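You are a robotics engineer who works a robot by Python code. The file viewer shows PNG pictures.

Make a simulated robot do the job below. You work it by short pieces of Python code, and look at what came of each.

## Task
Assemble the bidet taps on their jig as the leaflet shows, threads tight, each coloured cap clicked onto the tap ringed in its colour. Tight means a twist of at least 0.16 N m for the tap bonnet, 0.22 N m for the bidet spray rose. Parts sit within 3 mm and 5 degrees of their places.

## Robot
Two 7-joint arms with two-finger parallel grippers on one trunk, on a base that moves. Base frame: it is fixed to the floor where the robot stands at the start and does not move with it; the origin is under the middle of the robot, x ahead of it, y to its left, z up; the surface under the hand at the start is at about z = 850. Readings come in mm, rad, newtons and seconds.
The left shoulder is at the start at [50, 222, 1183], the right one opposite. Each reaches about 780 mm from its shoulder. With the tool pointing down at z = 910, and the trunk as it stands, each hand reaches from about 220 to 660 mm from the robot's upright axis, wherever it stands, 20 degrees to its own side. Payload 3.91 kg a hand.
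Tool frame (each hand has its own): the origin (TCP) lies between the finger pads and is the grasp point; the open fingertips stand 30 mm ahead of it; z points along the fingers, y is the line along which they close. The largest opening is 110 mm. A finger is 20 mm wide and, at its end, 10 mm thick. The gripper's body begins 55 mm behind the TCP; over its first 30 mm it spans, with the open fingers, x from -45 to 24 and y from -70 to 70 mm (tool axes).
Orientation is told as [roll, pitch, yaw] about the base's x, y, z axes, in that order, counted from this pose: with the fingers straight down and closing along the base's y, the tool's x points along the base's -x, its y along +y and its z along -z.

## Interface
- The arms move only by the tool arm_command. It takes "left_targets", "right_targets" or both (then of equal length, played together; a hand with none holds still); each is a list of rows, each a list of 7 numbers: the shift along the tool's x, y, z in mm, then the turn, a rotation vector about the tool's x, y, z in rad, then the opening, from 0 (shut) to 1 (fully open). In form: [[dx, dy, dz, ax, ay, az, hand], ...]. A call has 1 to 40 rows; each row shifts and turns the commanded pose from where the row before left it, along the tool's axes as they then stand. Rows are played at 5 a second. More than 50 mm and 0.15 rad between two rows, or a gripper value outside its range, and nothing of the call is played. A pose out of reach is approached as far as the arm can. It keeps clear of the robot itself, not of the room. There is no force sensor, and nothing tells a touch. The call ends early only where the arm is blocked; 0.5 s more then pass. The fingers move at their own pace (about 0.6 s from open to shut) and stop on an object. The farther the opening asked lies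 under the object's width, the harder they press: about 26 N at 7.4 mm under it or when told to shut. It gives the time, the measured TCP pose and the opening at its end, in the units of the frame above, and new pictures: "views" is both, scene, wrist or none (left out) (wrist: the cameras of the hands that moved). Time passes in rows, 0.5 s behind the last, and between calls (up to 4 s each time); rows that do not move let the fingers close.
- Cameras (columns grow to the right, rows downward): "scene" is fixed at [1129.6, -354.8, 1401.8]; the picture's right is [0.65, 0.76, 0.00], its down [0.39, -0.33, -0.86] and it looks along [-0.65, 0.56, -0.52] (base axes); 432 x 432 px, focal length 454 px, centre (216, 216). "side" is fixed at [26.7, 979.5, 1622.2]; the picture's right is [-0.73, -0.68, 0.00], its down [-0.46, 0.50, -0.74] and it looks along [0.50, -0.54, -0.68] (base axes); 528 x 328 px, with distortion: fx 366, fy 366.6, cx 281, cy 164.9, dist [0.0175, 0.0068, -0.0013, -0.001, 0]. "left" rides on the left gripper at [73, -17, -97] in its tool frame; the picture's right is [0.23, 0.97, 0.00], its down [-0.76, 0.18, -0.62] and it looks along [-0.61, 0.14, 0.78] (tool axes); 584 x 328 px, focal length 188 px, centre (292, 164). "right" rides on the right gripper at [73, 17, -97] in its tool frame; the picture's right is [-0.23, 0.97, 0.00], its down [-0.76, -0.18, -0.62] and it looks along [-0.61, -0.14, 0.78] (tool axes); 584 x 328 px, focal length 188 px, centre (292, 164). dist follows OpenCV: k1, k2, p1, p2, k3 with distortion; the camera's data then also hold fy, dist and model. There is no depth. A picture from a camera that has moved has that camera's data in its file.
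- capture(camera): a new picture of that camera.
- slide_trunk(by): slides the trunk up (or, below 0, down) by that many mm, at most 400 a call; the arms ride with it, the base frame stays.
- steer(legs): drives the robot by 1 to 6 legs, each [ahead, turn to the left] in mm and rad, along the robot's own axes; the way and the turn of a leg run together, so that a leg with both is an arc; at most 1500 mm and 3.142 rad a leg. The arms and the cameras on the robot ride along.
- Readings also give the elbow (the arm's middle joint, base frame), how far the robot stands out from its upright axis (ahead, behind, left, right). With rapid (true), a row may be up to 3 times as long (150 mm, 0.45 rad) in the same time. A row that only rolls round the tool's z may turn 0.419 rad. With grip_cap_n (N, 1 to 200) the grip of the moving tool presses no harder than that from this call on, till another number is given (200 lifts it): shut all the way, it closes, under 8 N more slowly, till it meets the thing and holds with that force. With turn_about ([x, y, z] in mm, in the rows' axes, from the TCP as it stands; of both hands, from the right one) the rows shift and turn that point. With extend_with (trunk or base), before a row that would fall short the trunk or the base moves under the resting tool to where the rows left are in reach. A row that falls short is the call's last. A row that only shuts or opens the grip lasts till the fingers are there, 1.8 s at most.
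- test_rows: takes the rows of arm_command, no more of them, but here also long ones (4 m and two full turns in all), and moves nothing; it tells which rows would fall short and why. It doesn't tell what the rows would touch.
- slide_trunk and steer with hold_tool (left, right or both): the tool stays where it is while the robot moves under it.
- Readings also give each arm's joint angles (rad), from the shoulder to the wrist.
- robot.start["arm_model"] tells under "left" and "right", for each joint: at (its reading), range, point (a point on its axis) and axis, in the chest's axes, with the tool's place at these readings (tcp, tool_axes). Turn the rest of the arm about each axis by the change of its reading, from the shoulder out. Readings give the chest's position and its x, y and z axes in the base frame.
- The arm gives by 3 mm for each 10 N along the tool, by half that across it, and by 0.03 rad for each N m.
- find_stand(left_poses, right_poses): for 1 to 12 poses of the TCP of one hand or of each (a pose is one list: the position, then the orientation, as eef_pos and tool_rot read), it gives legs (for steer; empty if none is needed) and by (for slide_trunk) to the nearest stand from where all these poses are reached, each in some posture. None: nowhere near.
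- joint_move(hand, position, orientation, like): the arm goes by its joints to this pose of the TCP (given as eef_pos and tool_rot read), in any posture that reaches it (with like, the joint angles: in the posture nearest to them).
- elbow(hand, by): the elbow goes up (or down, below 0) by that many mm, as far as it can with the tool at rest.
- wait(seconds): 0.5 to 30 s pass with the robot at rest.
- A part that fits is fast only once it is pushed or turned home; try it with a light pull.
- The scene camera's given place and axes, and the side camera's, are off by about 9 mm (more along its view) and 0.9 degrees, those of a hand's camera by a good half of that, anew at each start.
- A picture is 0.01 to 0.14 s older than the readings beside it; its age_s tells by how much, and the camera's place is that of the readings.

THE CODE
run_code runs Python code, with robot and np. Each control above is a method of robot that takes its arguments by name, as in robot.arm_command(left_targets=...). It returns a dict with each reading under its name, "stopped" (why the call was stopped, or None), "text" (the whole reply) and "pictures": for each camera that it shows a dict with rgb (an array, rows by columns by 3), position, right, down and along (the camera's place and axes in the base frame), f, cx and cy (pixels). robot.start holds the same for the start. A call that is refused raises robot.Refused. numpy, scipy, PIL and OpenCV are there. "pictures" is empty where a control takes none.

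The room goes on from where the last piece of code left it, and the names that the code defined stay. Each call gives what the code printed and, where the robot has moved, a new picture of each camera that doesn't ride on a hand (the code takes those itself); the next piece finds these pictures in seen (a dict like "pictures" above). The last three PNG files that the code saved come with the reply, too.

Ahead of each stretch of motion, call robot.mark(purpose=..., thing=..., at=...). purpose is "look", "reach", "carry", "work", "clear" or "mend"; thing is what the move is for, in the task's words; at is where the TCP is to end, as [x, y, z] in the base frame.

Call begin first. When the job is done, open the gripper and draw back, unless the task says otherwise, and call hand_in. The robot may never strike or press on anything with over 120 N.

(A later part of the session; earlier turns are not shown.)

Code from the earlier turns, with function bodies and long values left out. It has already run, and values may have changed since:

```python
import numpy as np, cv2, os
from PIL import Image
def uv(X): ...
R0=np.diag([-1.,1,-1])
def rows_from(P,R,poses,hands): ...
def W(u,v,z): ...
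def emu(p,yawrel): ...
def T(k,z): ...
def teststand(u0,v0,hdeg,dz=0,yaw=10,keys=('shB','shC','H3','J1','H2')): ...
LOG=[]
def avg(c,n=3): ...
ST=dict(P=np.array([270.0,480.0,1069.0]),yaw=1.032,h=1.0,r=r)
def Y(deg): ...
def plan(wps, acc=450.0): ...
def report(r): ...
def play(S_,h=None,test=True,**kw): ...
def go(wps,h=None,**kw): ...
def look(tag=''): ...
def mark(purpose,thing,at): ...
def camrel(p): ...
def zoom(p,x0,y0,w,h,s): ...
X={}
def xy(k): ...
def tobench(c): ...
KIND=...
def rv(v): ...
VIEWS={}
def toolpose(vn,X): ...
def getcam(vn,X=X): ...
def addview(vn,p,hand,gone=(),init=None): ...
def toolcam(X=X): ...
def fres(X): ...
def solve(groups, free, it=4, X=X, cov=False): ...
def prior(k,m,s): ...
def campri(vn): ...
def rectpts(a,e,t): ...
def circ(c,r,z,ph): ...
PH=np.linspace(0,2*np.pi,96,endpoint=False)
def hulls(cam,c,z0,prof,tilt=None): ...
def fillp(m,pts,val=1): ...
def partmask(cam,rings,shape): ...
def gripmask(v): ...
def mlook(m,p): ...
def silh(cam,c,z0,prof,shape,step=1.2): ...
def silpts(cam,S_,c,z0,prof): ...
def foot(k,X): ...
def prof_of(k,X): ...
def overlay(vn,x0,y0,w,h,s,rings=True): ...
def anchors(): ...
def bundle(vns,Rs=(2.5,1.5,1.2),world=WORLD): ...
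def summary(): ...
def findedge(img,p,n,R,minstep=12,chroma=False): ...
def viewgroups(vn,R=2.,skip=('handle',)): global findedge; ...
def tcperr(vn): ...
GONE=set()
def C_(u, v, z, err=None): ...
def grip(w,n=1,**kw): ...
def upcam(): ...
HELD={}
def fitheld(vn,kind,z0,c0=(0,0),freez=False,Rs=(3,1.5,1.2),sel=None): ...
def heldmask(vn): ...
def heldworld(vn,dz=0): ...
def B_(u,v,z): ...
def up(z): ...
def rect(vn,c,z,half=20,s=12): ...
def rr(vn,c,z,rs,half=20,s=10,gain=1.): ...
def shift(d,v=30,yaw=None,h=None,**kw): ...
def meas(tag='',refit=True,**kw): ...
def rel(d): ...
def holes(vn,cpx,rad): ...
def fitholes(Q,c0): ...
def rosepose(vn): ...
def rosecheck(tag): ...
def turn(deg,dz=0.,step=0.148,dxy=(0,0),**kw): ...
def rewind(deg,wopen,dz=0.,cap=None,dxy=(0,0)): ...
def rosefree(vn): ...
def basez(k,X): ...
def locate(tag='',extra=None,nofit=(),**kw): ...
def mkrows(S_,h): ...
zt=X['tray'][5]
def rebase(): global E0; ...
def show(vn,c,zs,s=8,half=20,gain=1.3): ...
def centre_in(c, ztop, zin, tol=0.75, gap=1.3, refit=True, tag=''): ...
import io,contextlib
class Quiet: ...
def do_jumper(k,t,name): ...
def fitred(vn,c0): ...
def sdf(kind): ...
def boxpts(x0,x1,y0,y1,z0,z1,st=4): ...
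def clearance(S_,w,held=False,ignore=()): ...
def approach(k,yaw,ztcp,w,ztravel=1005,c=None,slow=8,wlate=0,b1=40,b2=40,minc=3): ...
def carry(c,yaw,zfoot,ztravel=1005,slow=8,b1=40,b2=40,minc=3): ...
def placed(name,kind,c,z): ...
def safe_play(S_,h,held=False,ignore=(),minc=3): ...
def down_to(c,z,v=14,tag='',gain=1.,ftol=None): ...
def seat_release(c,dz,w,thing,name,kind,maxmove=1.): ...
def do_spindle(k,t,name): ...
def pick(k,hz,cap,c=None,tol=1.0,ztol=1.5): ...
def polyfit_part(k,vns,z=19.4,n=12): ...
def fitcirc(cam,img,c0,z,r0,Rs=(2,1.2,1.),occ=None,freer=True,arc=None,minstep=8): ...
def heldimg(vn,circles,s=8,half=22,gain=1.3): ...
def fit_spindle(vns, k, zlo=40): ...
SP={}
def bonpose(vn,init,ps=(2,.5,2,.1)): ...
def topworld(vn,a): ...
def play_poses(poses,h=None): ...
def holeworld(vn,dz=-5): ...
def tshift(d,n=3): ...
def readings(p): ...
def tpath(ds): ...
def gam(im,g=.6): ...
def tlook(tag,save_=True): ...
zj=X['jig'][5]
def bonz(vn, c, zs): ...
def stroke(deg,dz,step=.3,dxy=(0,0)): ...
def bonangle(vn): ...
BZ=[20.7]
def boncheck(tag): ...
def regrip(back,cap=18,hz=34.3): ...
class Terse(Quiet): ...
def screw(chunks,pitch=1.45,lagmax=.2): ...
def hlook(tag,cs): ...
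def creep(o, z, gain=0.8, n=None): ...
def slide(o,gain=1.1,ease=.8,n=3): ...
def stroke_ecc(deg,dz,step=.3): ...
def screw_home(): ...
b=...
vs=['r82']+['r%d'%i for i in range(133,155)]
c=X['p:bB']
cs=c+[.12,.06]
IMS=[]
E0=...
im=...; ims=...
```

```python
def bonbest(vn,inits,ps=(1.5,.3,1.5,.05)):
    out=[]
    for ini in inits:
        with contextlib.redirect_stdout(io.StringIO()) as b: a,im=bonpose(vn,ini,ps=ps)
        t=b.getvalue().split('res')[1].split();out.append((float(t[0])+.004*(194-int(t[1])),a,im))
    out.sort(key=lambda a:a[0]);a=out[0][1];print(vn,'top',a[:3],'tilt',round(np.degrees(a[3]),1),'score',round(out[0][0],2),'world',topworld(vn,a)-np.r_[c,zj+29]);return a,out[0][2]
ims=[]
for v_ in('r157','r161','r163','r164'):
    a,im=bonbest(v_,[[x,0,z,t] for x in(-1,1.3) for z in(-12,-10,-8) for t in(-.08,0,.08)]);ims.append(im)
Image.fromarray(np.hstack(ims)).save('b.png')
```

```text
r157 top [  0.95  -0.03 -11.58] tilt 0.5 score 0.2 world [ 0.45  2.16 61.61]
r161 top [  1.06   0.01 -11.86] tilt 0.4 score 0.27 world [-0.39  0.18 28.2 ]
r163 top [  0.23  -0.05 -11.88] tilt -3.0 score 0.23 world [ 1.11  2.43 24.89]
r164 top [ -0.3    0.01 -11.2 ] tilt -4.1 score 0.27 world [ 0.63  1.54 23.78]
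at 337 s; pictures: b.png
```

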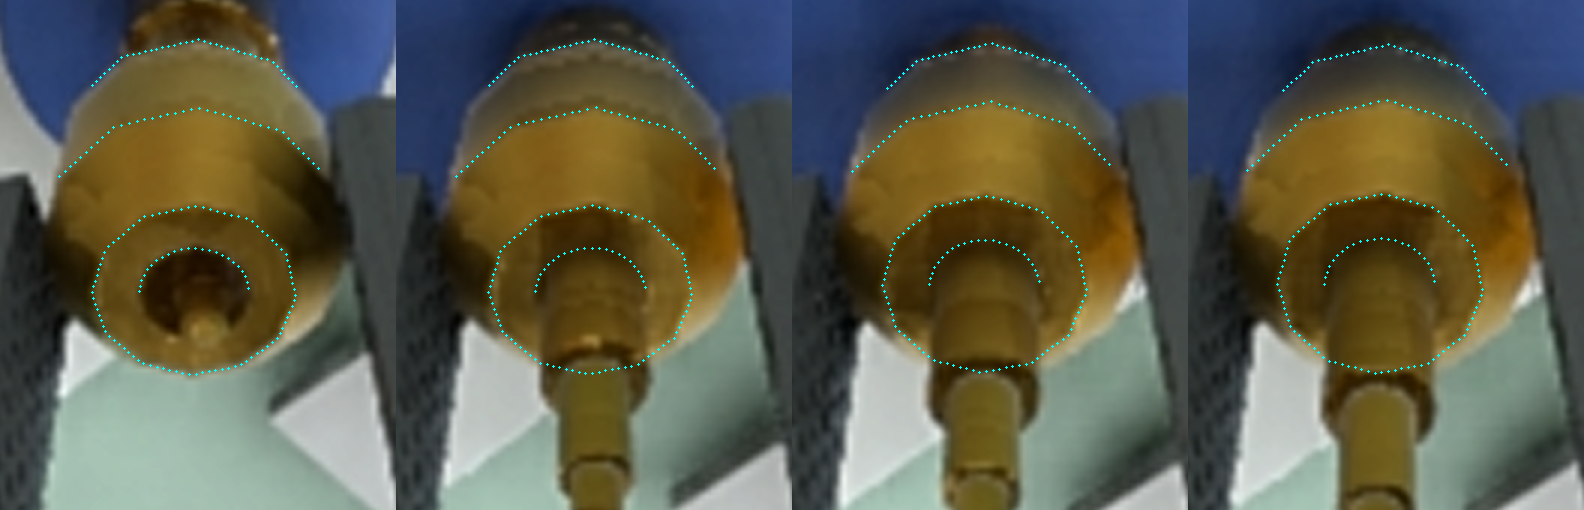

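```python
with Terse():
    grip(48);vn=locate('open',extra=heldmask)
    d=np.r_[c,zj+20.7+34.3]-X['c:'+vn][:3];d[:2]*=.7;shift(d,25)
    HELD.update(z=-34.3,c=np.zeros(2));vn=locate('level',extra=heldmask)
    b=bonz(vn,c,(20,22,24));a,im=bonbest(vn,[[0,0,z,t] for z in(-6,-3) for t in(-.05,0,.05)]);BZ[0]=20.7;print(bonangle(vn))
Image.fromarray(np.hstack([b[2],im])).save('b.png')
```

```text
r165 open err [ 1.02  1.18 -0.87]  vs read [-0.25  0.18  0.63] 
r166 level err [ 0.58  1.59 -0.28]  vs read [-0.46  0.34  0.51] 
bonnet foot [ 0.08  0.03 20.9 ] 0.29
Traceback (most recent call last):
  File "code93", line 2, in <module>
    with Terse():
         ~~~~~^^
  File "code80", line 19, in __exit__
    print(l.split(' tcp ')[0],'err'+l.split(' err')[1].split('tilt')[0],'vs read'+l.split('vs read')[1].split('sd')[0]);continue
                                    ~~~~~~~~~~~~~~~^^^
IndexError: list index out of range
at 338 s; pictures: scene, side
```

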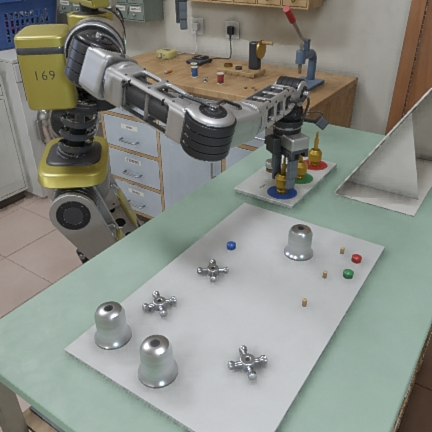

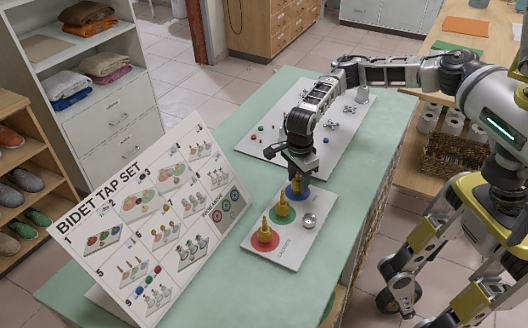

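```python
class Terse(Quiet):
    def __exit__(s,*a):
        s.c.__exit__(*a)
        for l in s.b.getvalue().splitlines():
            if l[:2]=='t ' and 'STOP' not in l: continue
            if ' tcp ' in l and 'vs read' in l:
                print(l.split(' tcp ')[0],'err'+l.split(' err')[1].split('tilt')[0],'vs read'+l.split('vs read')[1].split('sd')[0]);continue
            print(l[:200])
class Quiet(Terse):
    def __exit__(s,*a):
        s.c.__exit__(*a)
        for l in s.b.getvalue().splitlines():
            if l[:2]=='t ': print(l.split(' err')[0],'w'+l.split(' w')[1].split(' q ')[0]+(' STOP'+l.split('STOP')[1] if 'STOP' in l else ''))
            elif ' tcp ' in l and 'vs read' in l: print(l.split(' tcp ')[0],'err'+l.split(' err')[1].split(' res')[0],'res'+l.split(' res')[1][:5])
            elif l[:4]=='held': print(l.split(' sd ')[0],'n'+l.split(' n')[-1])
            else: print(l)
print(a[:3],np.degrees(a[3]),bonangle(ST['vn']))
assert abs(np.degrees(a[3]))<2
with Terse():
    mark('work','screw on the tap bonnet',B_(*c,zj+16.5+34))
    grip(0,grip_cap_n=20);vn=locate('gripped',extra=heldmask);P_,R_=toolpose(vn,X);t=R0@R_.T@(np.r_[c,zj+20.72]-P_);HELD.update(z=t[2],c=np.array([t[0],0]));print(t)
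    shift([0,0,-1.2],8)
    b=screw_home()
print(ST['r']['clock']);Image.fromarray(b[2]).save('a.png')
```

```text
[ 0.1   0.43 -6.13] 0.5262705339120862 [(-0.8, 0.25), (-0.2, 0.12)]
r167 gripped err [ 0.98  1.46 -0.27]  vs read [-0.33  0.22  0.42] 
[  0.13   0.02 -34.88]
r168 300 err [1.1  1.45 0.31]  vs read [0.56 0.46 0.03] 
BON foot by hand 18.89 lag seen -0.19 read -0.32 w 36.6 flats [(-2.1, 0.22), (0.3, 0.13)] q7 2.51 elbow z 1035.6
r169 open err [ 1.02  1.45 -1.97]  vs read [ 0.64  0.27 -0.43] 
r170 regripped err [ 1.23  1.86 -0.09]  vs read [0.13 0.2  0.35] 
r171 stroke err [ 0.84  1.76 -0.45]  vs read [ 0.23 -0.02 -0.56] 
BON foot by hand 17.04 lag seen -0.19 read -0.33 w 37.0 flats [(-2.1, 0.19), (0.0, 0.11)] q7 2.51 elbow z 1033.8
bonnet foot [ 0.09  0.06 17.7 ] 0.31
r172 open err [ 1.96  2.45 -0.39]  vs read [ 0.43  0.06 -0.53] 
r173 regripped err [ 1.38  1.75 -1.09]  vs read [ 0.2  -0.72  0.58] 
r174 stroke err [ 1.67  1.75 -1.38]  vs read [-0.02  0.59 -0.46] 
BON foot by hand 15.57 lag seen -0.27 read -0.33 w 36.4 flats [(-2.0, 0.18), (2.5, 0.12)] q7 2.51 elbow z 1036.9
bonnet foot [ 0.09  0.08 16.59] 0.3
r175 open err [ 2.41  2.35 -1.05]  vs read [ 0.15  0.67 -0.06] 
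r176 regripped err [ 1.34  2.23 -1.48]  vs read [ 0.82  0.22 -0.21] 
r177 1050 err [ 2.48  2.41 -1.64]  vs read [ 0.2   0.16 -0.24] 
BON foot by hand 15.02 lag seen -0.38 read -0.54 w 36.4 flats [(-2.9, 0.31), (3.7, 0.11)] q7 0.997 elbow z 1063.8
r178 tight err [ 2.5   2.17 -1.59]  vs read [0.64 0.34 0.38] 
BON foot by hand 15.07 lag seen 0.62 read 0.60 w 36.4 flats [(-2.0, 0.27), (3.0, 0.08)] q7 1.407 elbow z 1060.6
bonnet foot [ 0.07  0.2  15.66] 0.29
369.0
at 369 s; pictures: scene, side, a.png
```

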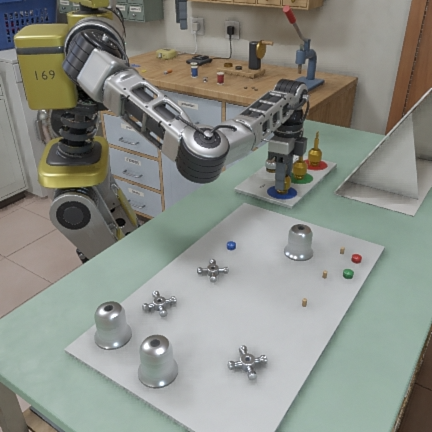

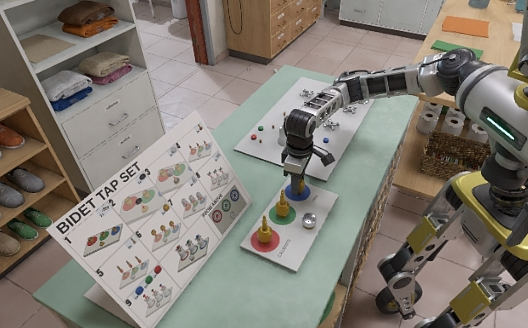

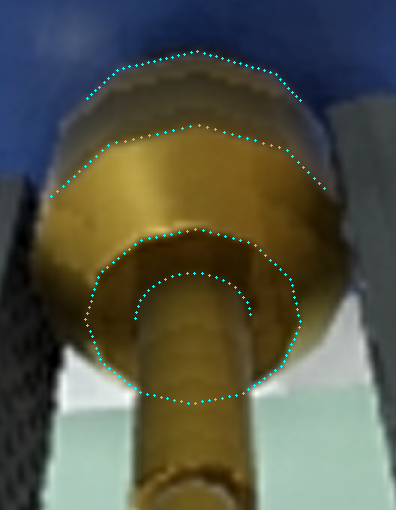

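```python
with Terse():
    turn(9,0,step=.1);z,lag=boncheck('tight');assert lag>.7
    mark('clear','tap bonnet',B_(*c,zj+51));grip(50);placed('boBl','bonnet',c,16.2);locate('free');rebase()
def visible(k,z,margin=8):
    out=[]
    for vn,v in VIEWS.items():
        if k in v['gone'] or not v['hand']: continue
        cam=getcam(vn);P3=np.r_[X['p:'+k],z]
        if (P3-cam.C)@cam.R[:,2]<20: continue
        q=cam.proj(circ(P3,margin,z,PH[::8]))
        if q.min()<2 or q[:,0].max()>582 or mlook(gripmask(v)|v.get('extra',0),q).any(): continue
        d=P3-cam.C;out.append((vn,round(float(np.linalg.norm(d))),np.round(d[:2]/-d[2],2).tolist()))
    return sorted(out,key=lambda a:a[1])
rows_=[]
for k in('shA','shB','shC'):
    vs=visible(k,zt+58);print(k,vs[:8])
    ims=[rr(v_[0],X['p:'+k],zt+58,[7],20,7,1.) for v_ in vs[:5]];ims+=[np.zeros_like(ims[0])]*(5-len(ims)) if ims else [np.zeros((280,280,3),np.uint8)]*5
    rows_.append(np.hstack(ims))
Image.fromarray(np.vstack(rows_)).save('a.png')
```

```text
r179 tight err [ 1.84  2.15 -1.47]  vs read [1.15 0.58 0.6 ] 
BON foot by hand 15.18 lag seen 1.21 read 1.12 w 36.9 flats [(0.2, 0.23), (5.1, 0.12)] q7 1.552 elbow z 1054.4
r180 free err [ 2.03  1.78 -1.61]  vs read [0.62 0.62 0.48] 
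shA [('r66', 113, [-0.01, 0.52]), ('r67', 115, [-0.01, 0.52]), ('r65', 131, [-0.0, 0.45]), ('r36', 179, [0.35, 1.45]), ('r2', 286, [0.78, -0.13]), ('r165', 288, [0.8, -2.3]), ('r177', 288, [2.2, -1.89]), ('r164', 290, [0.8, -2.32])]
shB []
shC [('r2', 484, [0.58, -1.81])]
at 371 s; pictures: scene, side, a.png
```

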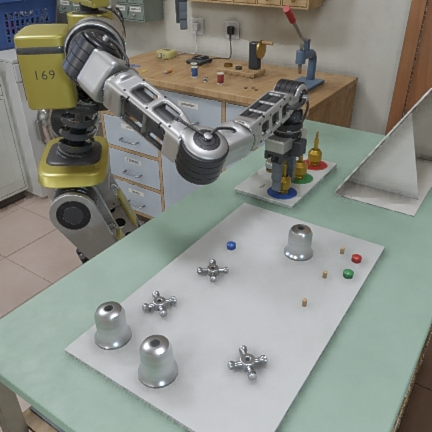

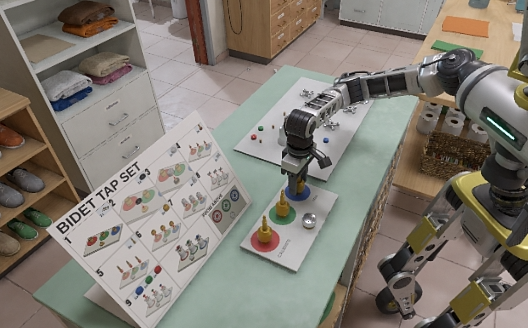

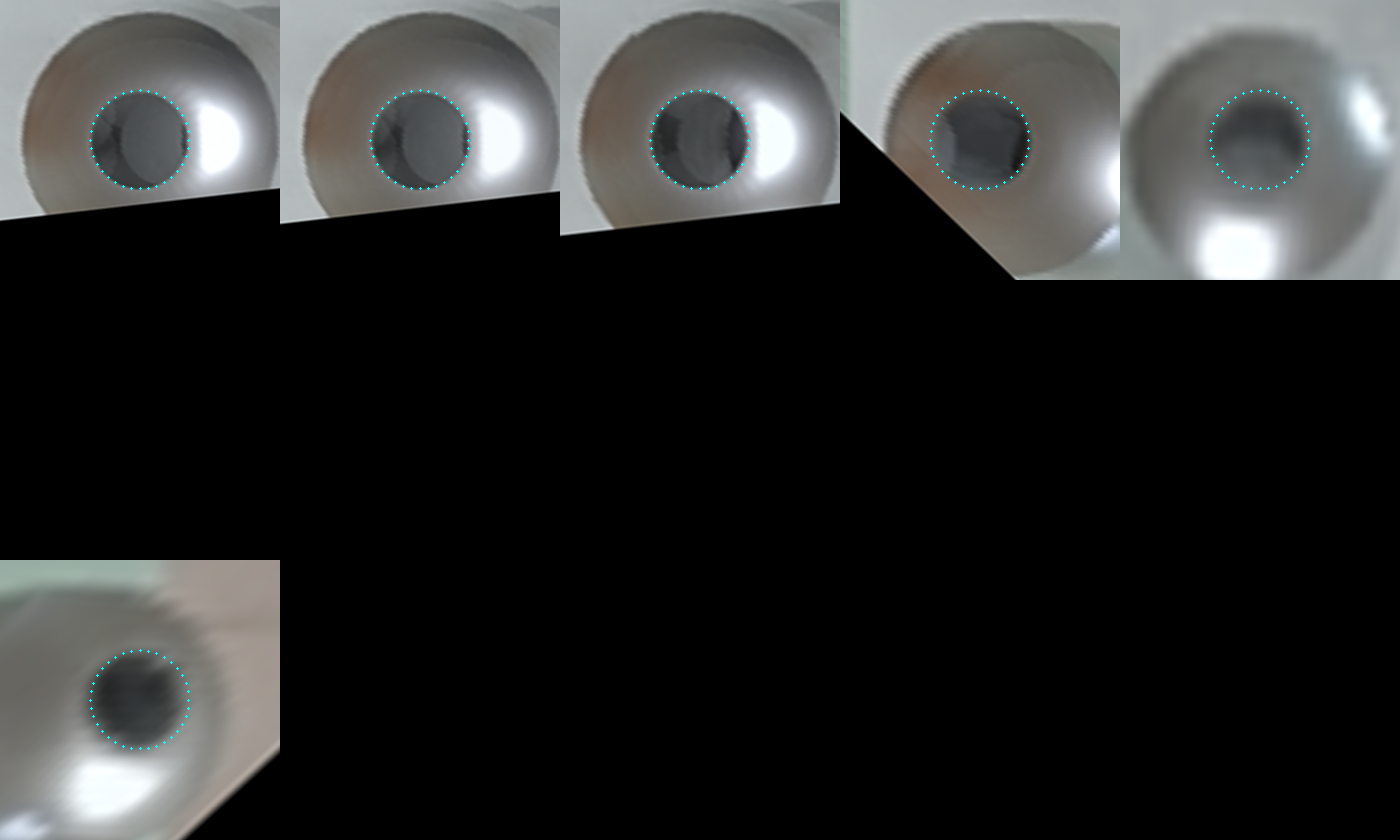

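```python
def pick(k,hz,cap,c=None,tol=1.0,ztol=1.5):
    tg=np.r_[X['p:'+k] if c is None else c,X['tray'][5]+30+hz];d=tg-X['c:'+ST['vn']][:3];y=ST['yaw'];print('OFF',-d)
    if d[2]<-4:
        d[:2]*=.6
        go([(rel(d+[0,0,min(6,-d[2]/2)]),y,60,0),(rel(d),y,20,0)])
        vn=locate(k+' down');d=tg-X['c:'+vn][:3];print('OFF',-d)
    if np.hypot(*d[:2])>tol or abs(d[2])>ztol: shift(d*.8,10)
    grip(0,n=3,grip_cap_n=cap);GONE.add(k)
    HELD.update(kind=KIND[k],z=-30-hz,c=np.zeros(2))
    vn=locate(k+' gripped',extra=heldmask);HELD['z']=X['tray'][5]-X['c:'+vn][2]
    return vn
X['k:shroud'][6]=57.8
with Quiet():
    mark('reach','tap shroud',B_(*X['p:shA'],zt+55))
    approach('shA',20,zt+30+25,66,ztravel=1022,b1=25,b2=45,wlate=10)
    vn=locate('shA at')
    assert np.hypot(*(X['c:'+vn][:2]-X['p:shA']))<5
    vn=pick('shA',25,22,tol=1.5)
for z in(57,58,59):
    print(z,[(v_,np.round(fitcirc(getcam(v_),VIEWS[v_]['img'],X['p:shA'],zt+z,7)[0]-X['p:shA'],2).tolist()) for v_ in('r65','r66','r36','r2','r%d'%(len(LOG)-2))])
print(fitcirc(upcam(),VIEWS[vn]['img'],[0,0],HELD['z']+58,7))
Image.fromarray(overlay(vn,150,20,300,190,3)).save('a.png')
```

```text
clear {'boBl': 6.0, 'SB': 8.0, 'shA': 10.0, 'bB': 11.5, 'JB': 16.3}
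t 374.6 cmd [713.34  69.28 912.79] 20.0 w 65.9
r181 shA at err [-1.34  1.31  0.7 ] tilt [ 0.04  0.17 -0.4 ] vs read [0.23 0.07 1.  ] sd [0.41 0.25 0.27] res 0.06
OFF [-1.34  1.31  0.7 ]
t 375.3 cmd [714.41  68.23 912.23] 20.0 w 65.9
t 376.6 cmd [714.41  68.23 912.23] 20.0 w 46.4
r182 shA gripped err [-0.9   1.18  0.74] tilt [-0.26 -0.11 -0.37] vs read [-0.24 -0.08 -0.19] sd [0.49 0.32 0.35] res 0.07
57 [('r65', [-0.08, 0.5]), ('r66', [-0.12, 0.53]), ('r36', [0.15, 1.18]), ('r2', [0.13, 0.08]), ('r181', [0.13, 0.14])]
58 [('r65', [-0.08, 0.05]), ('r66', [-0.11, 0.02]), ('r36', [-0.19, -0.27]), ('r2', [-0.64, 0.2]), ('r181', [-0.64, 0.07])]
59 [('r65', [-0.08, -0.41]), ('r66', [-0.09, -0.5]), ('r36', [-0.54, -1.72]), ('r2', [-1.41, 0.33]), ('r181', [-1.4, -0.0])]
(array([-0.62,  0.13]), np.float64(6.924042745989874), 72, np.float64(0.05376897201360986))
at 377 s; pictures: scene, side, a.png
```

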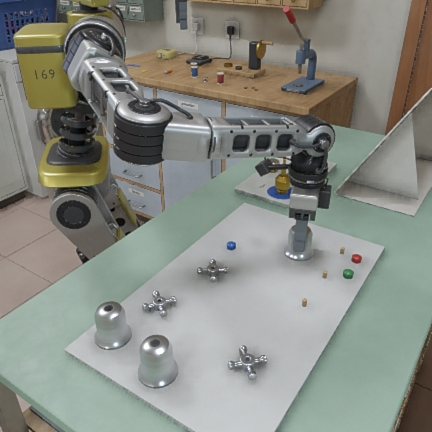

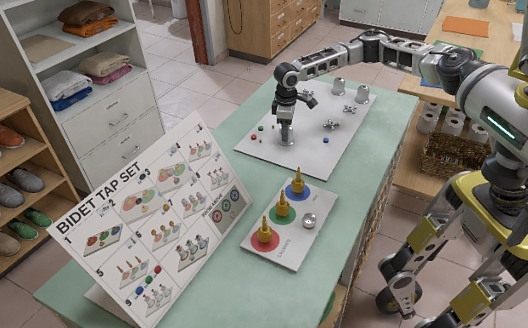

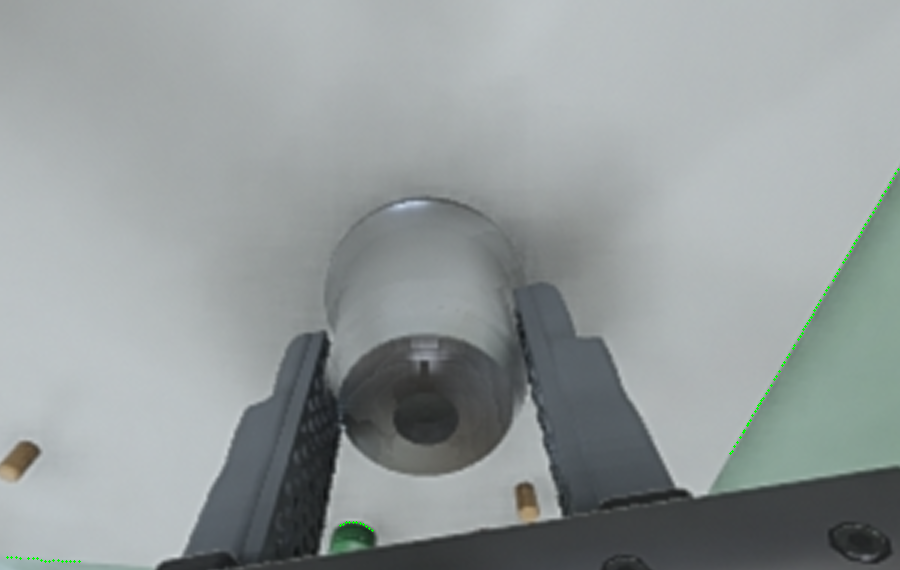

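```python
ZS=57.6
def shroudfit(vn,c0=None):
    c_,r_,n_,e_=fitcirc(upcam(),VIEWS[vn]['img'],HELD['c'] if c0 is None else c0,HELD['z']+ZS,6.95);print('hole',c_,round(r_,2),n_,round(e_,2));return c_
def slook(tag,cs):
    vn=locate(tag,extra=heldmask);o=heldworld(vn)-np.r_[cs,zj];print('OFF',o)
    IMS.append(np.vstack([gam(zoom(LOG[-1],268,135,48,55,5.5),.8),gam(rr(vn,cs,zj+94.7,[2.4],16.5,8,1.))]));Image.fromarray(np.hstack(IMS[-6:])).save('a.png');return o
HELD['c']=shroudfit(vn,[0,0]);c=X['p:bR'];IMS=[]
with Quiet():
    mark('carry','tap shroud onto the red tap',B_(*c,zj+55))
    rebase();carry(c,30,zj+48,ztravel=1048,b2=20)
    o=slook('over',c);shroudfit(ST['vn'])
    creep(o,33,.7);o=slook('near',c)
    creep(o,22.5,.8);o=slook('near',c)
```

```text
hole [-0.32  0.06] 6.95 72 0.05
clear {'SR': 11.4, 'boR': 15.7}
t 381.1 cmd [576.87 458.42 967.02] 30.0 w 46.4
r183 over err [ 0.63 -1.37  0.48] tilt [ 0.06  0.13 -0.07] vs read [0.59 0.19 0.2 ] sd [0.09 0.09 0.13] res 0.11
OFF [ 0.51 -1.31 48.48]
hole [-0.19  0.03] 6.87 90 0.09
t 382.9 cmd [576.52 459.33 951.54] 30.0 w 46.4
r184 near err [ 0.09 -2.71 -0.13] tilt [ 0.28  0.01 -0.04] vs read [ 0.57 -0.28  0.73] sd [0.08 0.08 0.12] res 0.1 
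OFF [-0.27 -1.51 32.39]
t 384.4 cmd [576.73 460.55 941.65] 30.0 w 46.4
r185 near err [ 1.09 -1.06 -0.1 ] tilt [ 0.12  0.1  -0.06] vs read [ 0.93 -0.02  0.76] sd [0.08 0.07 0.12] res 0.1 
OFF [ 0.86  1.19 22.53]
at 384 s; pictures: scene, side, a.png
```

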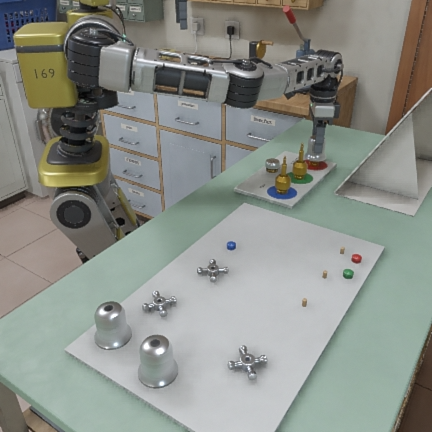

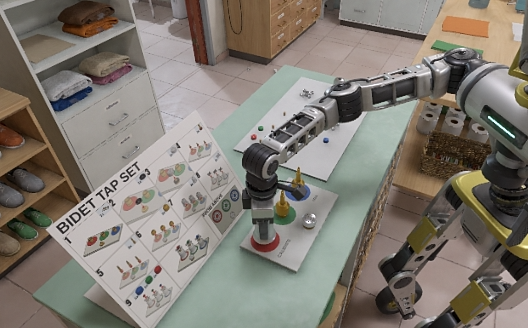

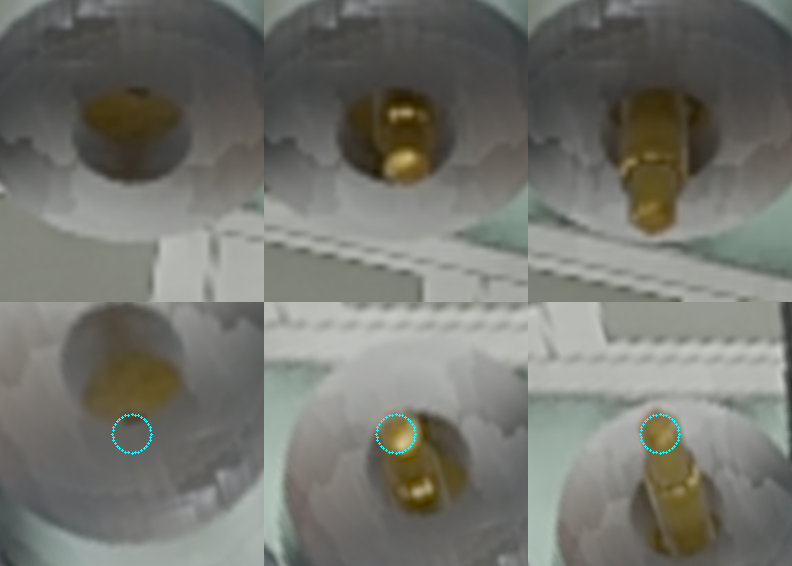

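```python
with Quiet():
    creep(o,14.5,.55,n=5);o=slook('shank',c)
    assert o[2]<16.2
    creep(o,3,.6);o=slook('low',c)
    assert o[2]<4.8
    creep(o,-1.2,.6);o=slook('seat',c);shroudfit(ST['vn'])
```

```text
t 385.6 cmd [576.26 459.89 933.62] 30.0 w 46.4
r186 shank err [ 0.67 -0.95 -0.66] tilt [ 0.18  0.1  -0.09] vs read [0.61 0.25 0.06] sd [0.07 0.07 0.11] res 0.12
OFF [-0.04  0.7  13.94]
t 387.1 cmd [576.29 459.47 922.68] 30.0 w 46.4
r187 low err [ 0.31 -1.9  -0.42] tilt [ 0.1   0.09 -0.09] vs read [ 0.52 -0.16  0.45] sd [0.07 0.06 0.11] res 0.11
OFF [-0.37 -0.75  3.24]
t 388.4 cmd [576.5  459.92 918.25] 30.0 w 46.4
r188 seat err [ 0.82 -1.67  0.79] tilt [ 0.19  0.16 -0.08] vs read [ 0.4  -0.75  0.05] sd [0.06 0.06 0.11] res 0.12
OFF [0.3  0.01 0.02]
hole [ 0.06 -0.02] 6.97 35 0.12
at 388 s; pictures: scene, side, a.png
```

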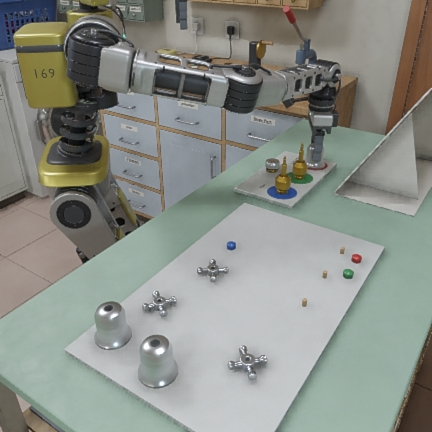

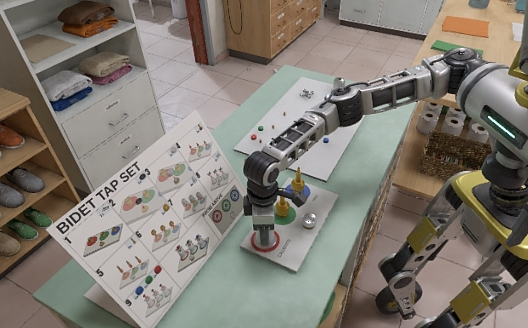

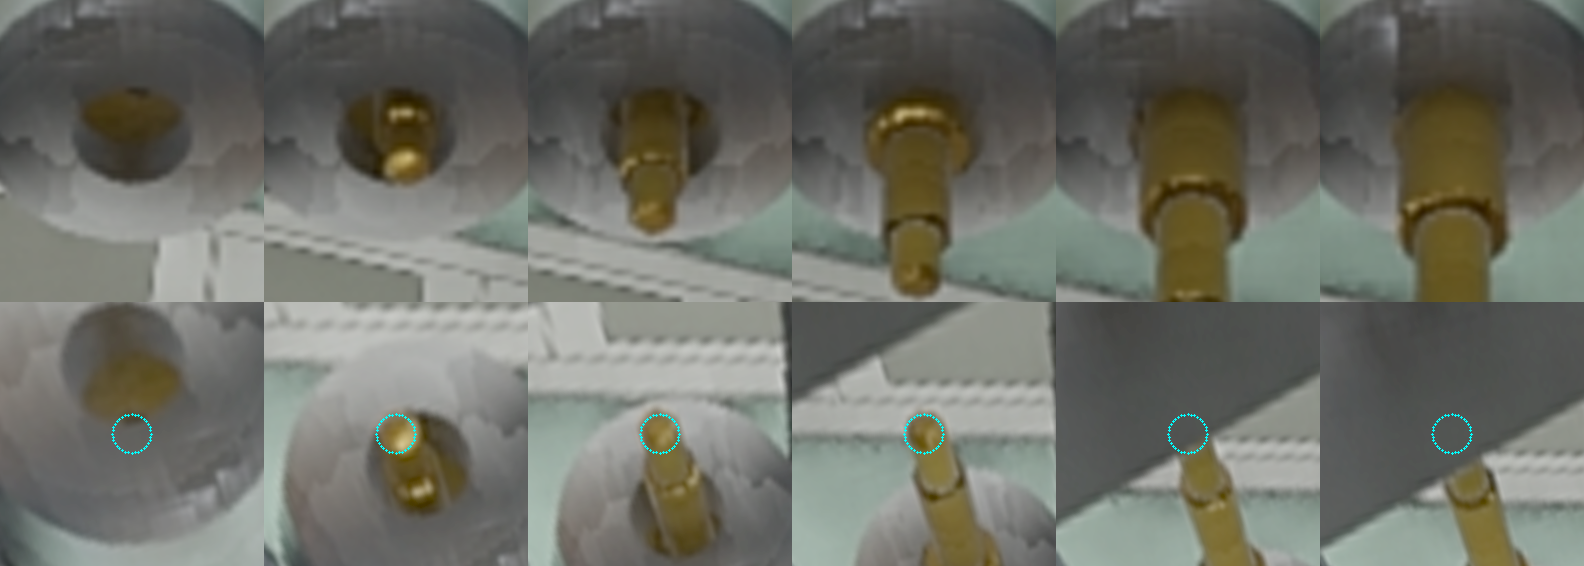

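```python
with Quiet():
    mark('clear','tap shroud',B_(*c,zj+55));grip(62);placed('shR','shroud',c,0.);locate('free');rebase()
    mark('reach','tap shroud',B_(*X['p:shC'],zt+55))
    approach('shC',-10,zt+30+25,66,ztravel=1025,b1=25,b2=45)
    vn=locate('shC at');print(ST['r']['right_joint angles'],ST['r']['right_elbow'])
    hc=fitcirc(getcam(vn),VIEWS[vn]['img'],X['p:shC'],zt+ZS,6.95,Rs=(3,1.5,1.));print(hc[0]-X['p:shC'],hc[1:])
Image.fromarray(overlay(vn,42,0,500,210,2.5)).save('a.png')
```

```text
t 388.9 cmd [576.5  459.92 918.25] 30.0 w 62.2
r189 free err [ 1.05 -2.29 -1.32] tilt [ 0.14  0.15 -0.09] vs read [ 0.8  -0.15 -0.05] sd [0.06 0.06 0.11] res 0.12
clear {'shR': 8.5, 'shC': 10.0, 'SR': 12.5, 'boR': 13.0, 'bR': 18.5}
t 395.0 cmd [ 669.73 -310.26  912.79] -10.0 w 66.4
r190 shC at err [-3.98  0.04  0.58] tilt [-0.03  0.01 -0.33] vs read [ 0.17  0.81 -0.1 ] sd [0.7  0.29 0.47] res 0.06
[1.335, 1.972, -1.801, 1.204, 1.831, -1.192, 0.113] [455.7, -156.3, 1205.8]
[-0.03  0.75] (np.float64(6.94602463876605), 87, np.float64(0.07339903596283498))
at 395 s; pictures: scene, side, a.png
```

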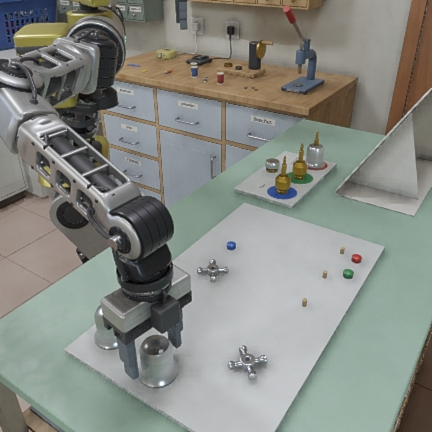

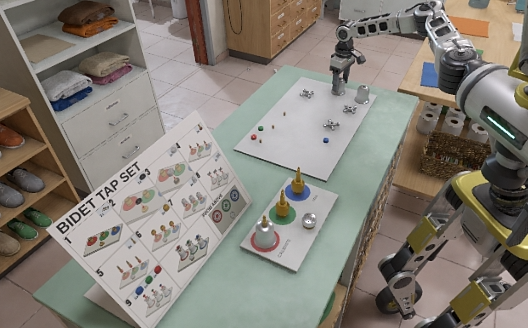

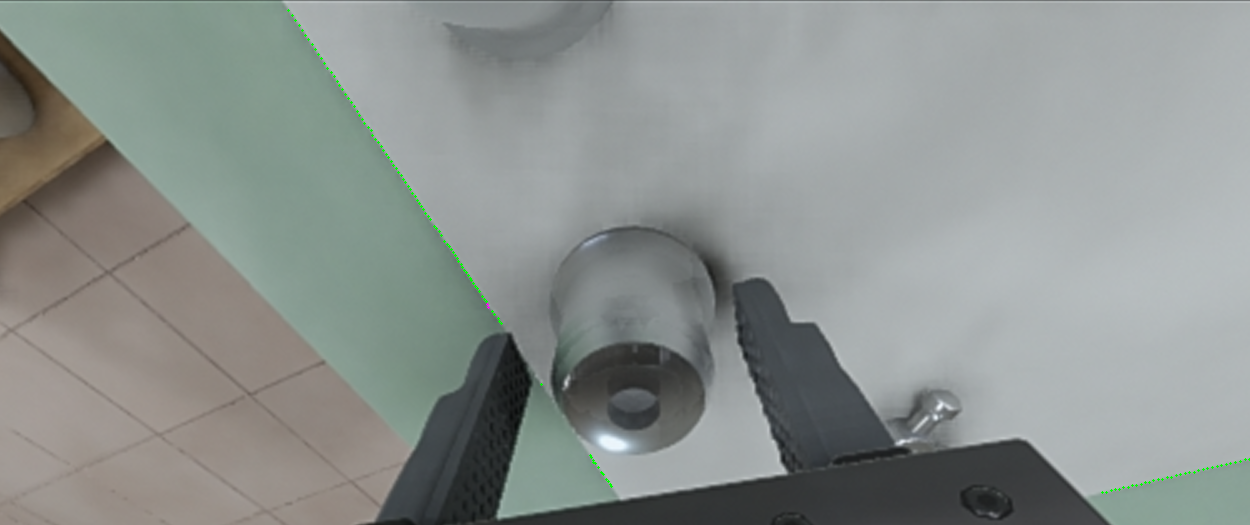

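```python
ST['yaw']-=np.radians(.25)
def rimx(vn,z):
    return fitcirc(upcam(),VIEWS[vn]['img'],HELD['c'],z+1,29.4,Rs=(2.5,1.5,1.),freer=False,arc=(2.1,3.8),minstep=4)[0][0]
def holex(vn,z): return fitcirc(upcam(),VIEWS[vn]['img'],HELD['c'],z+ZS,6.95,Rs=(3,1.5,1.))[0]
HELD['c']=np.array([-.3,0.]);z182=X['tray'][5]-X['c:r182'][2];DREF=rimx('r182',z182)-holex('r182',z182)[0];print(DREF)
def shroud_z(vn):
    z=HELD['z'];f=lambda z:rimx(vn,z)-holex(vn,z)[0]-DREF;a,b=f(z),f(z+1);dz=-a/(b-a);print('z by rim and hole',round(dz,2),'slope',round(b-a,2))
    HELD['z']=z+np.clip(dz,-1,1)*.5;HELD['c']=holex(vn,HELD['z']);print('held',HELD['c'],HELD['z'])
def do_shroud(k,t,name,cpick):
    global c,IMS,E0
    vn=pick(k,25,22,c=cpick,tol=1.5);shroud_z(vn);c=X['p:b'+t];IMS=[]
    mark('carry','tap shroud onto the %s tap'%name,B_(*c,zj+55))
    rebase();carry(c,30,zj+48,ztravel=1048,b2=20)
    o=slook('over',c);c_=shroudfit(ST['vn']);assert np.hypot(*(c_-HELD['c']))<.8
    creep(o,37,.7);o=slook('near',c)
    creep(o,29.5,.7);o=slook('near',c)
    if np.hypot(*o[:2])>1.3: creep(o,28.5,.6);o=slook('near',c)
    for z,n in((23,5),(15,5),(3,None)):
        creep(o,z,.6,n=n);o=slook('down',c)
        assert o[2]<z+1.7
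    creep(o,-1.2,.6);o=slook('seat',c);assert o[2]<.9
    mark('clear','tap shroud',B_(*c,zj+55));grip(62);placed('sh'+t+'p','shroud',c,0.);locate('free');rebase()
with Quiet(): do_shroud('shC','G','green',hc[0])
```

```text
-0.055730686479816716
OFF [-3.94 -0.71  0.58]
t 395.7 cmd [ 672.89 -309.69  912.32] -10.2 w 66.4
t 397.1 cmd [ 672.89 -309.69  912.32] -10.2 w 45.1
r191 shC gripped err [-3.49  1.12  0.8 ] tilt [-0.08  0.05 -0.09] vs read [0.19 0.28 0.18] sd [0.69 0.3  0.47] res 0.06
z by rim and hole -0.36 slope 0.49
held [ 0.71 -0.01] -55.51430934802372 nheld [ 0.71 -0.01] -55.51430934802372
clear {'SG': 11.4, 'boG': 15.7}
t 403.2 cmd [575.65 363.01 967.36] 30.0 w 45.1
r192 over err [-0.34 -1.4  -1.23] tilt [ 0.3  -0.08  0.03] vs read [ 0.54 -0.16  0.13] sd [0.08 0.1  0.08] res 0.15
OFF [-0.26 -1.1  46.77]
hole [ 0.85 -0.05] 6.83 90 0.08
t 404.5 cmd [575.83 363.78 957.6 ] 30.0 w 45.1
r193 near err [ 0.27 -1.59  0.49] tilt [ 0.33 -0.11  0.  ] vs read [ 0.08 -0.09  0.29] sd [0.07 0.09 0.07] res 0.14
OFF [ 0.56 -0.5  38.73]
t 405.8 cmd [575.44 364.13 948.37] 30.0 w 45.1
r194 near err [ 1.01 -0.16  0.38] tilt [ 0.28 -0.06  0.01] vs read [0.4  0.57 0.68] sd [0.06 0.08 0.07] res 0.15
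OFF [ 0.85  1.23 29.39]
t 406.5 cmd [574.92 363.39 947.48] 30.0 w 45.1
r195 near err [ 0.59 -1.09  0.79] tilt [ 0.34 -0.08  0.03] vs read [0.62 0.04 0.42] sd [0.07 0.08 0.07] res 0.16
OFF [-0.05 -0.38 28.91]
t 407.8 cmd [574.96 363.62 941.57] 30.0 w 45.1
r196 down err [-0.52 -0.52  0.71] tilt [ 0.35 -0.12  0.04] vs read [ 0.09 -0.43  0.31] sd [0.06 0.08 0.06] res 0.16
OFF [-1.1   0.42 22.92]
t 409.2 cmd [575.62 363.37 933.65] 30.0 w 45.1
r197 down err [-0.43 -0.46 -0.15] tilt [ 0.32 -0.08  0.02] vs read [ 0.36 -0.16  0.69] sd [0.05 0.07 0.06] res 0.15
OFF [-0.39  0.21 14.14]
t 410.7 cmd [575.85 363.24 922.51] 30.0 w 45.1
r198 down err [ 0.32 -1.    0.01] tilt [ 0.3  -0.04  0.02] vs read [ 0.89 -0.29 -0.24] sd [0.04 0.06 0.05] res 0.17
OFF [ 0.56 -0.48  3.16]
t 411.7 cmd [575.51 363.53 918.15] 30.0 w 45.1
r199 seat err [-0.31 -0.69  1.28] tilt [ 0.28 -0.07  0.04] vs read [ 0.76 -0.21  0.32] sd [0.04 0.06 0.05] res 0.19
OFF [-0.37  0.11  0.07]
t 412.3 cmd [575.51 363.53 918.15] 30.0 w 62.2
r200 free err [-0.23 -0.58  0.1 ] tilt [ 0.1  -0.01  0.  ] vs read [ 0.38 -0.29  0.5 ] sd [0.04 0.06 0.05] res 0.16
at 412 s; pictures: scene, side, a.png
```

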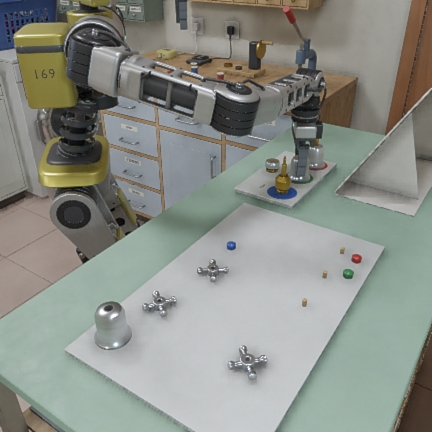

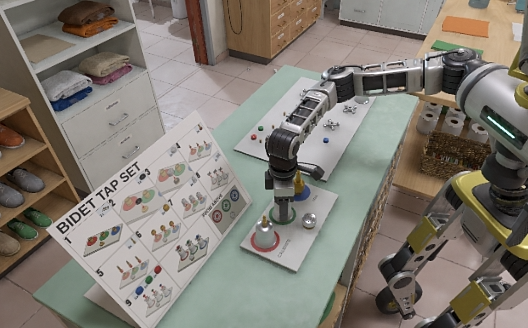

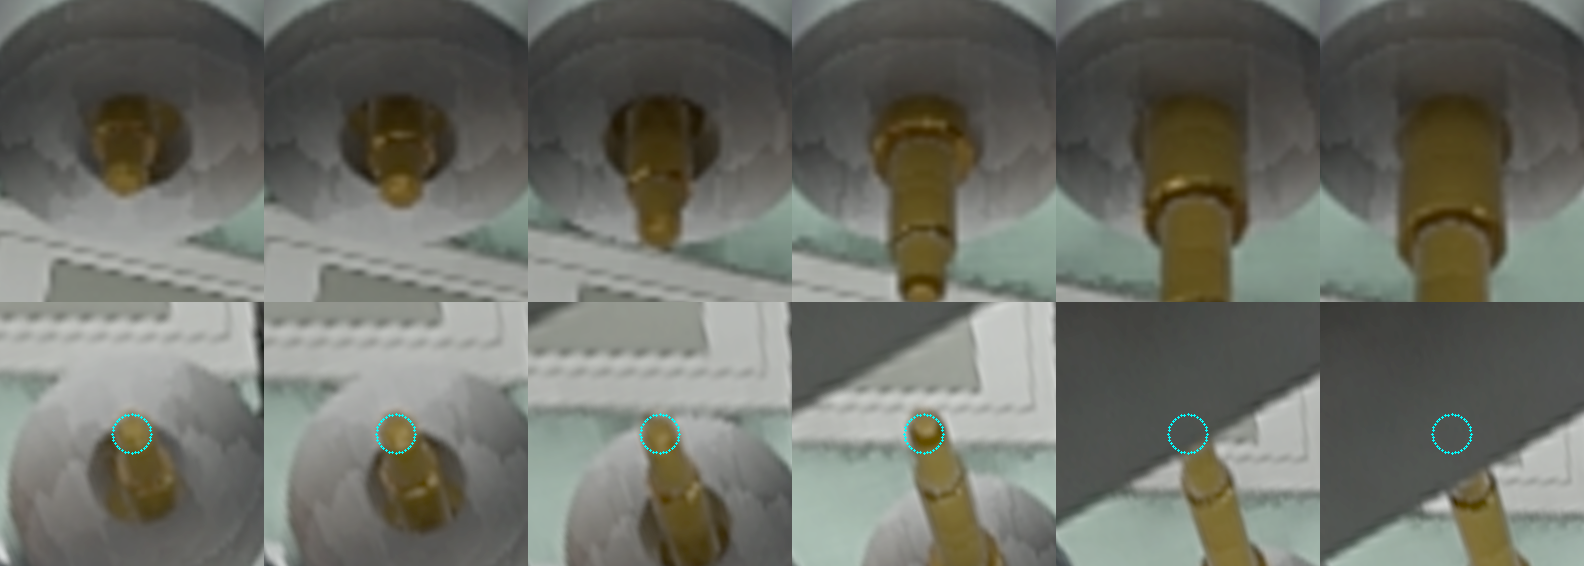

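```python
with Quiet():
    mark('reach','tap shroud',B_(*X['p:shB'],zt+55))
    approach('shB',-15,zt+30+25,66,ztravel=1025,b1=25,b2=45)
    vn=locate('shB at');print(ST['r']['right_joint angles'],ST['r']['right_elbow'])
    hc=fitcirc(getcam(vn),VIEWS[vn]['img'],X['p:shB'],zt+ZS,6.95,Rs=(3,1.5,1.));print(hc[0]-X['p:shB'],hc[1:])
    Image.fromarray(overlay(vn,42,0,500,210,2)).save('b.png')
    assert np.hypot(*(hc[0]-X['p:shB']))<2 and np.hypot(*(hc[0]-X['c:'+vn][:2]))<6
    do_shroud('shB','B','blue',hc[0])
```

```text
clear {'shGp': 9.5, 'shB': 10.0, 'SG': 13.5, 'boG': 14.0, 'SR': 17.1, 'bG': 19.5}
t 418.0 cmd [ 566.06 -295.89  912.79] -15.0 w 66.1
r201 shB at err [-2.51  0.99 -0.26] tilt [ 0.   -0.28 -0.12] vs read [ 0.08  0.42 -0.07] sd [0.74 0.35 0.45] res 0.05
[1.513, 2.344, -1.847, 1.681, 1.576, -1.246, 0.356] [353.3, -213.6, 1187.8]
[-0.47  0.73] (np.float64(6.963871388362137), 86, np.float64(0.08550729627433018))
OFF [-2.04  0.26 -0.26]
t 418.5 cmd [ 567.69 -296.1   913.  ] -15.0 w 66.1
t 419.9 cmd [ 567.69 -296.1   913.  ] -15.0 w 45.8
r202 shB gripped err [-1.3  -0.02 -0.48] tilt [ 0.06 -0.23 -0.18] vs read [0.08 0.06 0.14] sd [0.74 0.35 0.45] res 0.05
z by rim and hole 0.34 slope 0.5
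held [-0.48  0.1 ] -54.55444809229369 nheld [-0.48  0.1 ] -54.55444809229369
clear {'SB': 11.4, 'boBl': 15.7}
t 425.2 cmd [576.46 268.63 966.4 ] 30.0 w 45.8
r203 over err [1.82 1.21 1.22] tilt [-0.19 -0.1  -0.06] vs read [0.35 0.17 0.06] sd [0.07 0.08 0.07] res 0.21
OFF [ 1.92  1.03 49.22]
hole [-0.43  0.05] 6.85 83 0.08
t 426.8 cmd [575.12 267.9  954.18] 30.0 w 45.8
r204 near err [1.54 1.09 0.55] tilt [-0.17 -0.07 -0.04] vs read [1.11 0.15 0.87] sd [0.07 0.08 0.06] res 0.22
OFF [ 0.27  0.21 36.33]
t 428.1 cmd [574.93 267.76 947.35] 30.0 w 45.8
r205 near err [ 2.72  1.7  -0.39] tilt [-0.14 -0.12 -0.05] vs read [ 0.67  0.43 -0.43] sd [0.08 0.08 0.1 ] res 0.29
OFF [ 1.3   0.69 28.56]
t 428.8 cmd [574.15 267.34 947.3 ] 30.0 w 45.8
r206 near err [2.22 1.47 0.39] tilt [-0.11 -0.18 -0.06] vs read [ 0.36  0.42 -0.42] sd [0.08 0.08 0.1 ] res 0.33
OFF [ 0.08  0.08 29.28]
t 430.0 cmd [574.1  267.29 941.02] 30.0 w 45.8
r207 down err [1.16 1.67 1.17] tilt [-0.15 -0.1  -0.04] vs read [ 0.21  0.02 -0.35] sd [0.08 0.08 0.11] res 0.31
OFF [-1.1   0.2  23.78]
t 431.5 cmd [574.76 267.17 932.24] 30.0 w 45.8
r208 down err [1.63 0.89 0.33] tilt [-0.12 -0.19 -0.05] vs read [ 0.4   0.71 -0.09] sd [0.07 0.07 0.1 ] res 0.33
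OFF [ 0.1  -0.69 14.16]
t 432.9 cmd [574.7  267.58 921.07] 30.0 w 45.8
r209 down err [2.85 1.1  0.96] tilt [-0.11 -0.16 -0.03] vs read [0.65 0.28 0.39] sd [0.06 0.06 0.09] res 0.27
OFF [ 1.24 -0.06  3.63]
t 433.8 cmd [573.95 267.62 916.24] 30.0 w 45.8
r210 seat err [3.02 0.95 2.16] tilt [-0.02 -0.19 -0.04] vs read [ 0.13  0.52 -0.03] sd [0.05 0.06 0.09] res 0.25
OFF [ 0.69 -0.07  0.  ]
t 434.4 cmd [573.95 267.62 916.24] 30.0 w 62.0
r211 free err [2.73 0.79 0.66] tilt [-0.02 -0.2  -0.04] vs read [ 0.47  0.26 -0.33] sd [0.05 0.06 0.09] res 0.17
at 434 s; pictures: scene, side, b.png, a.png
```

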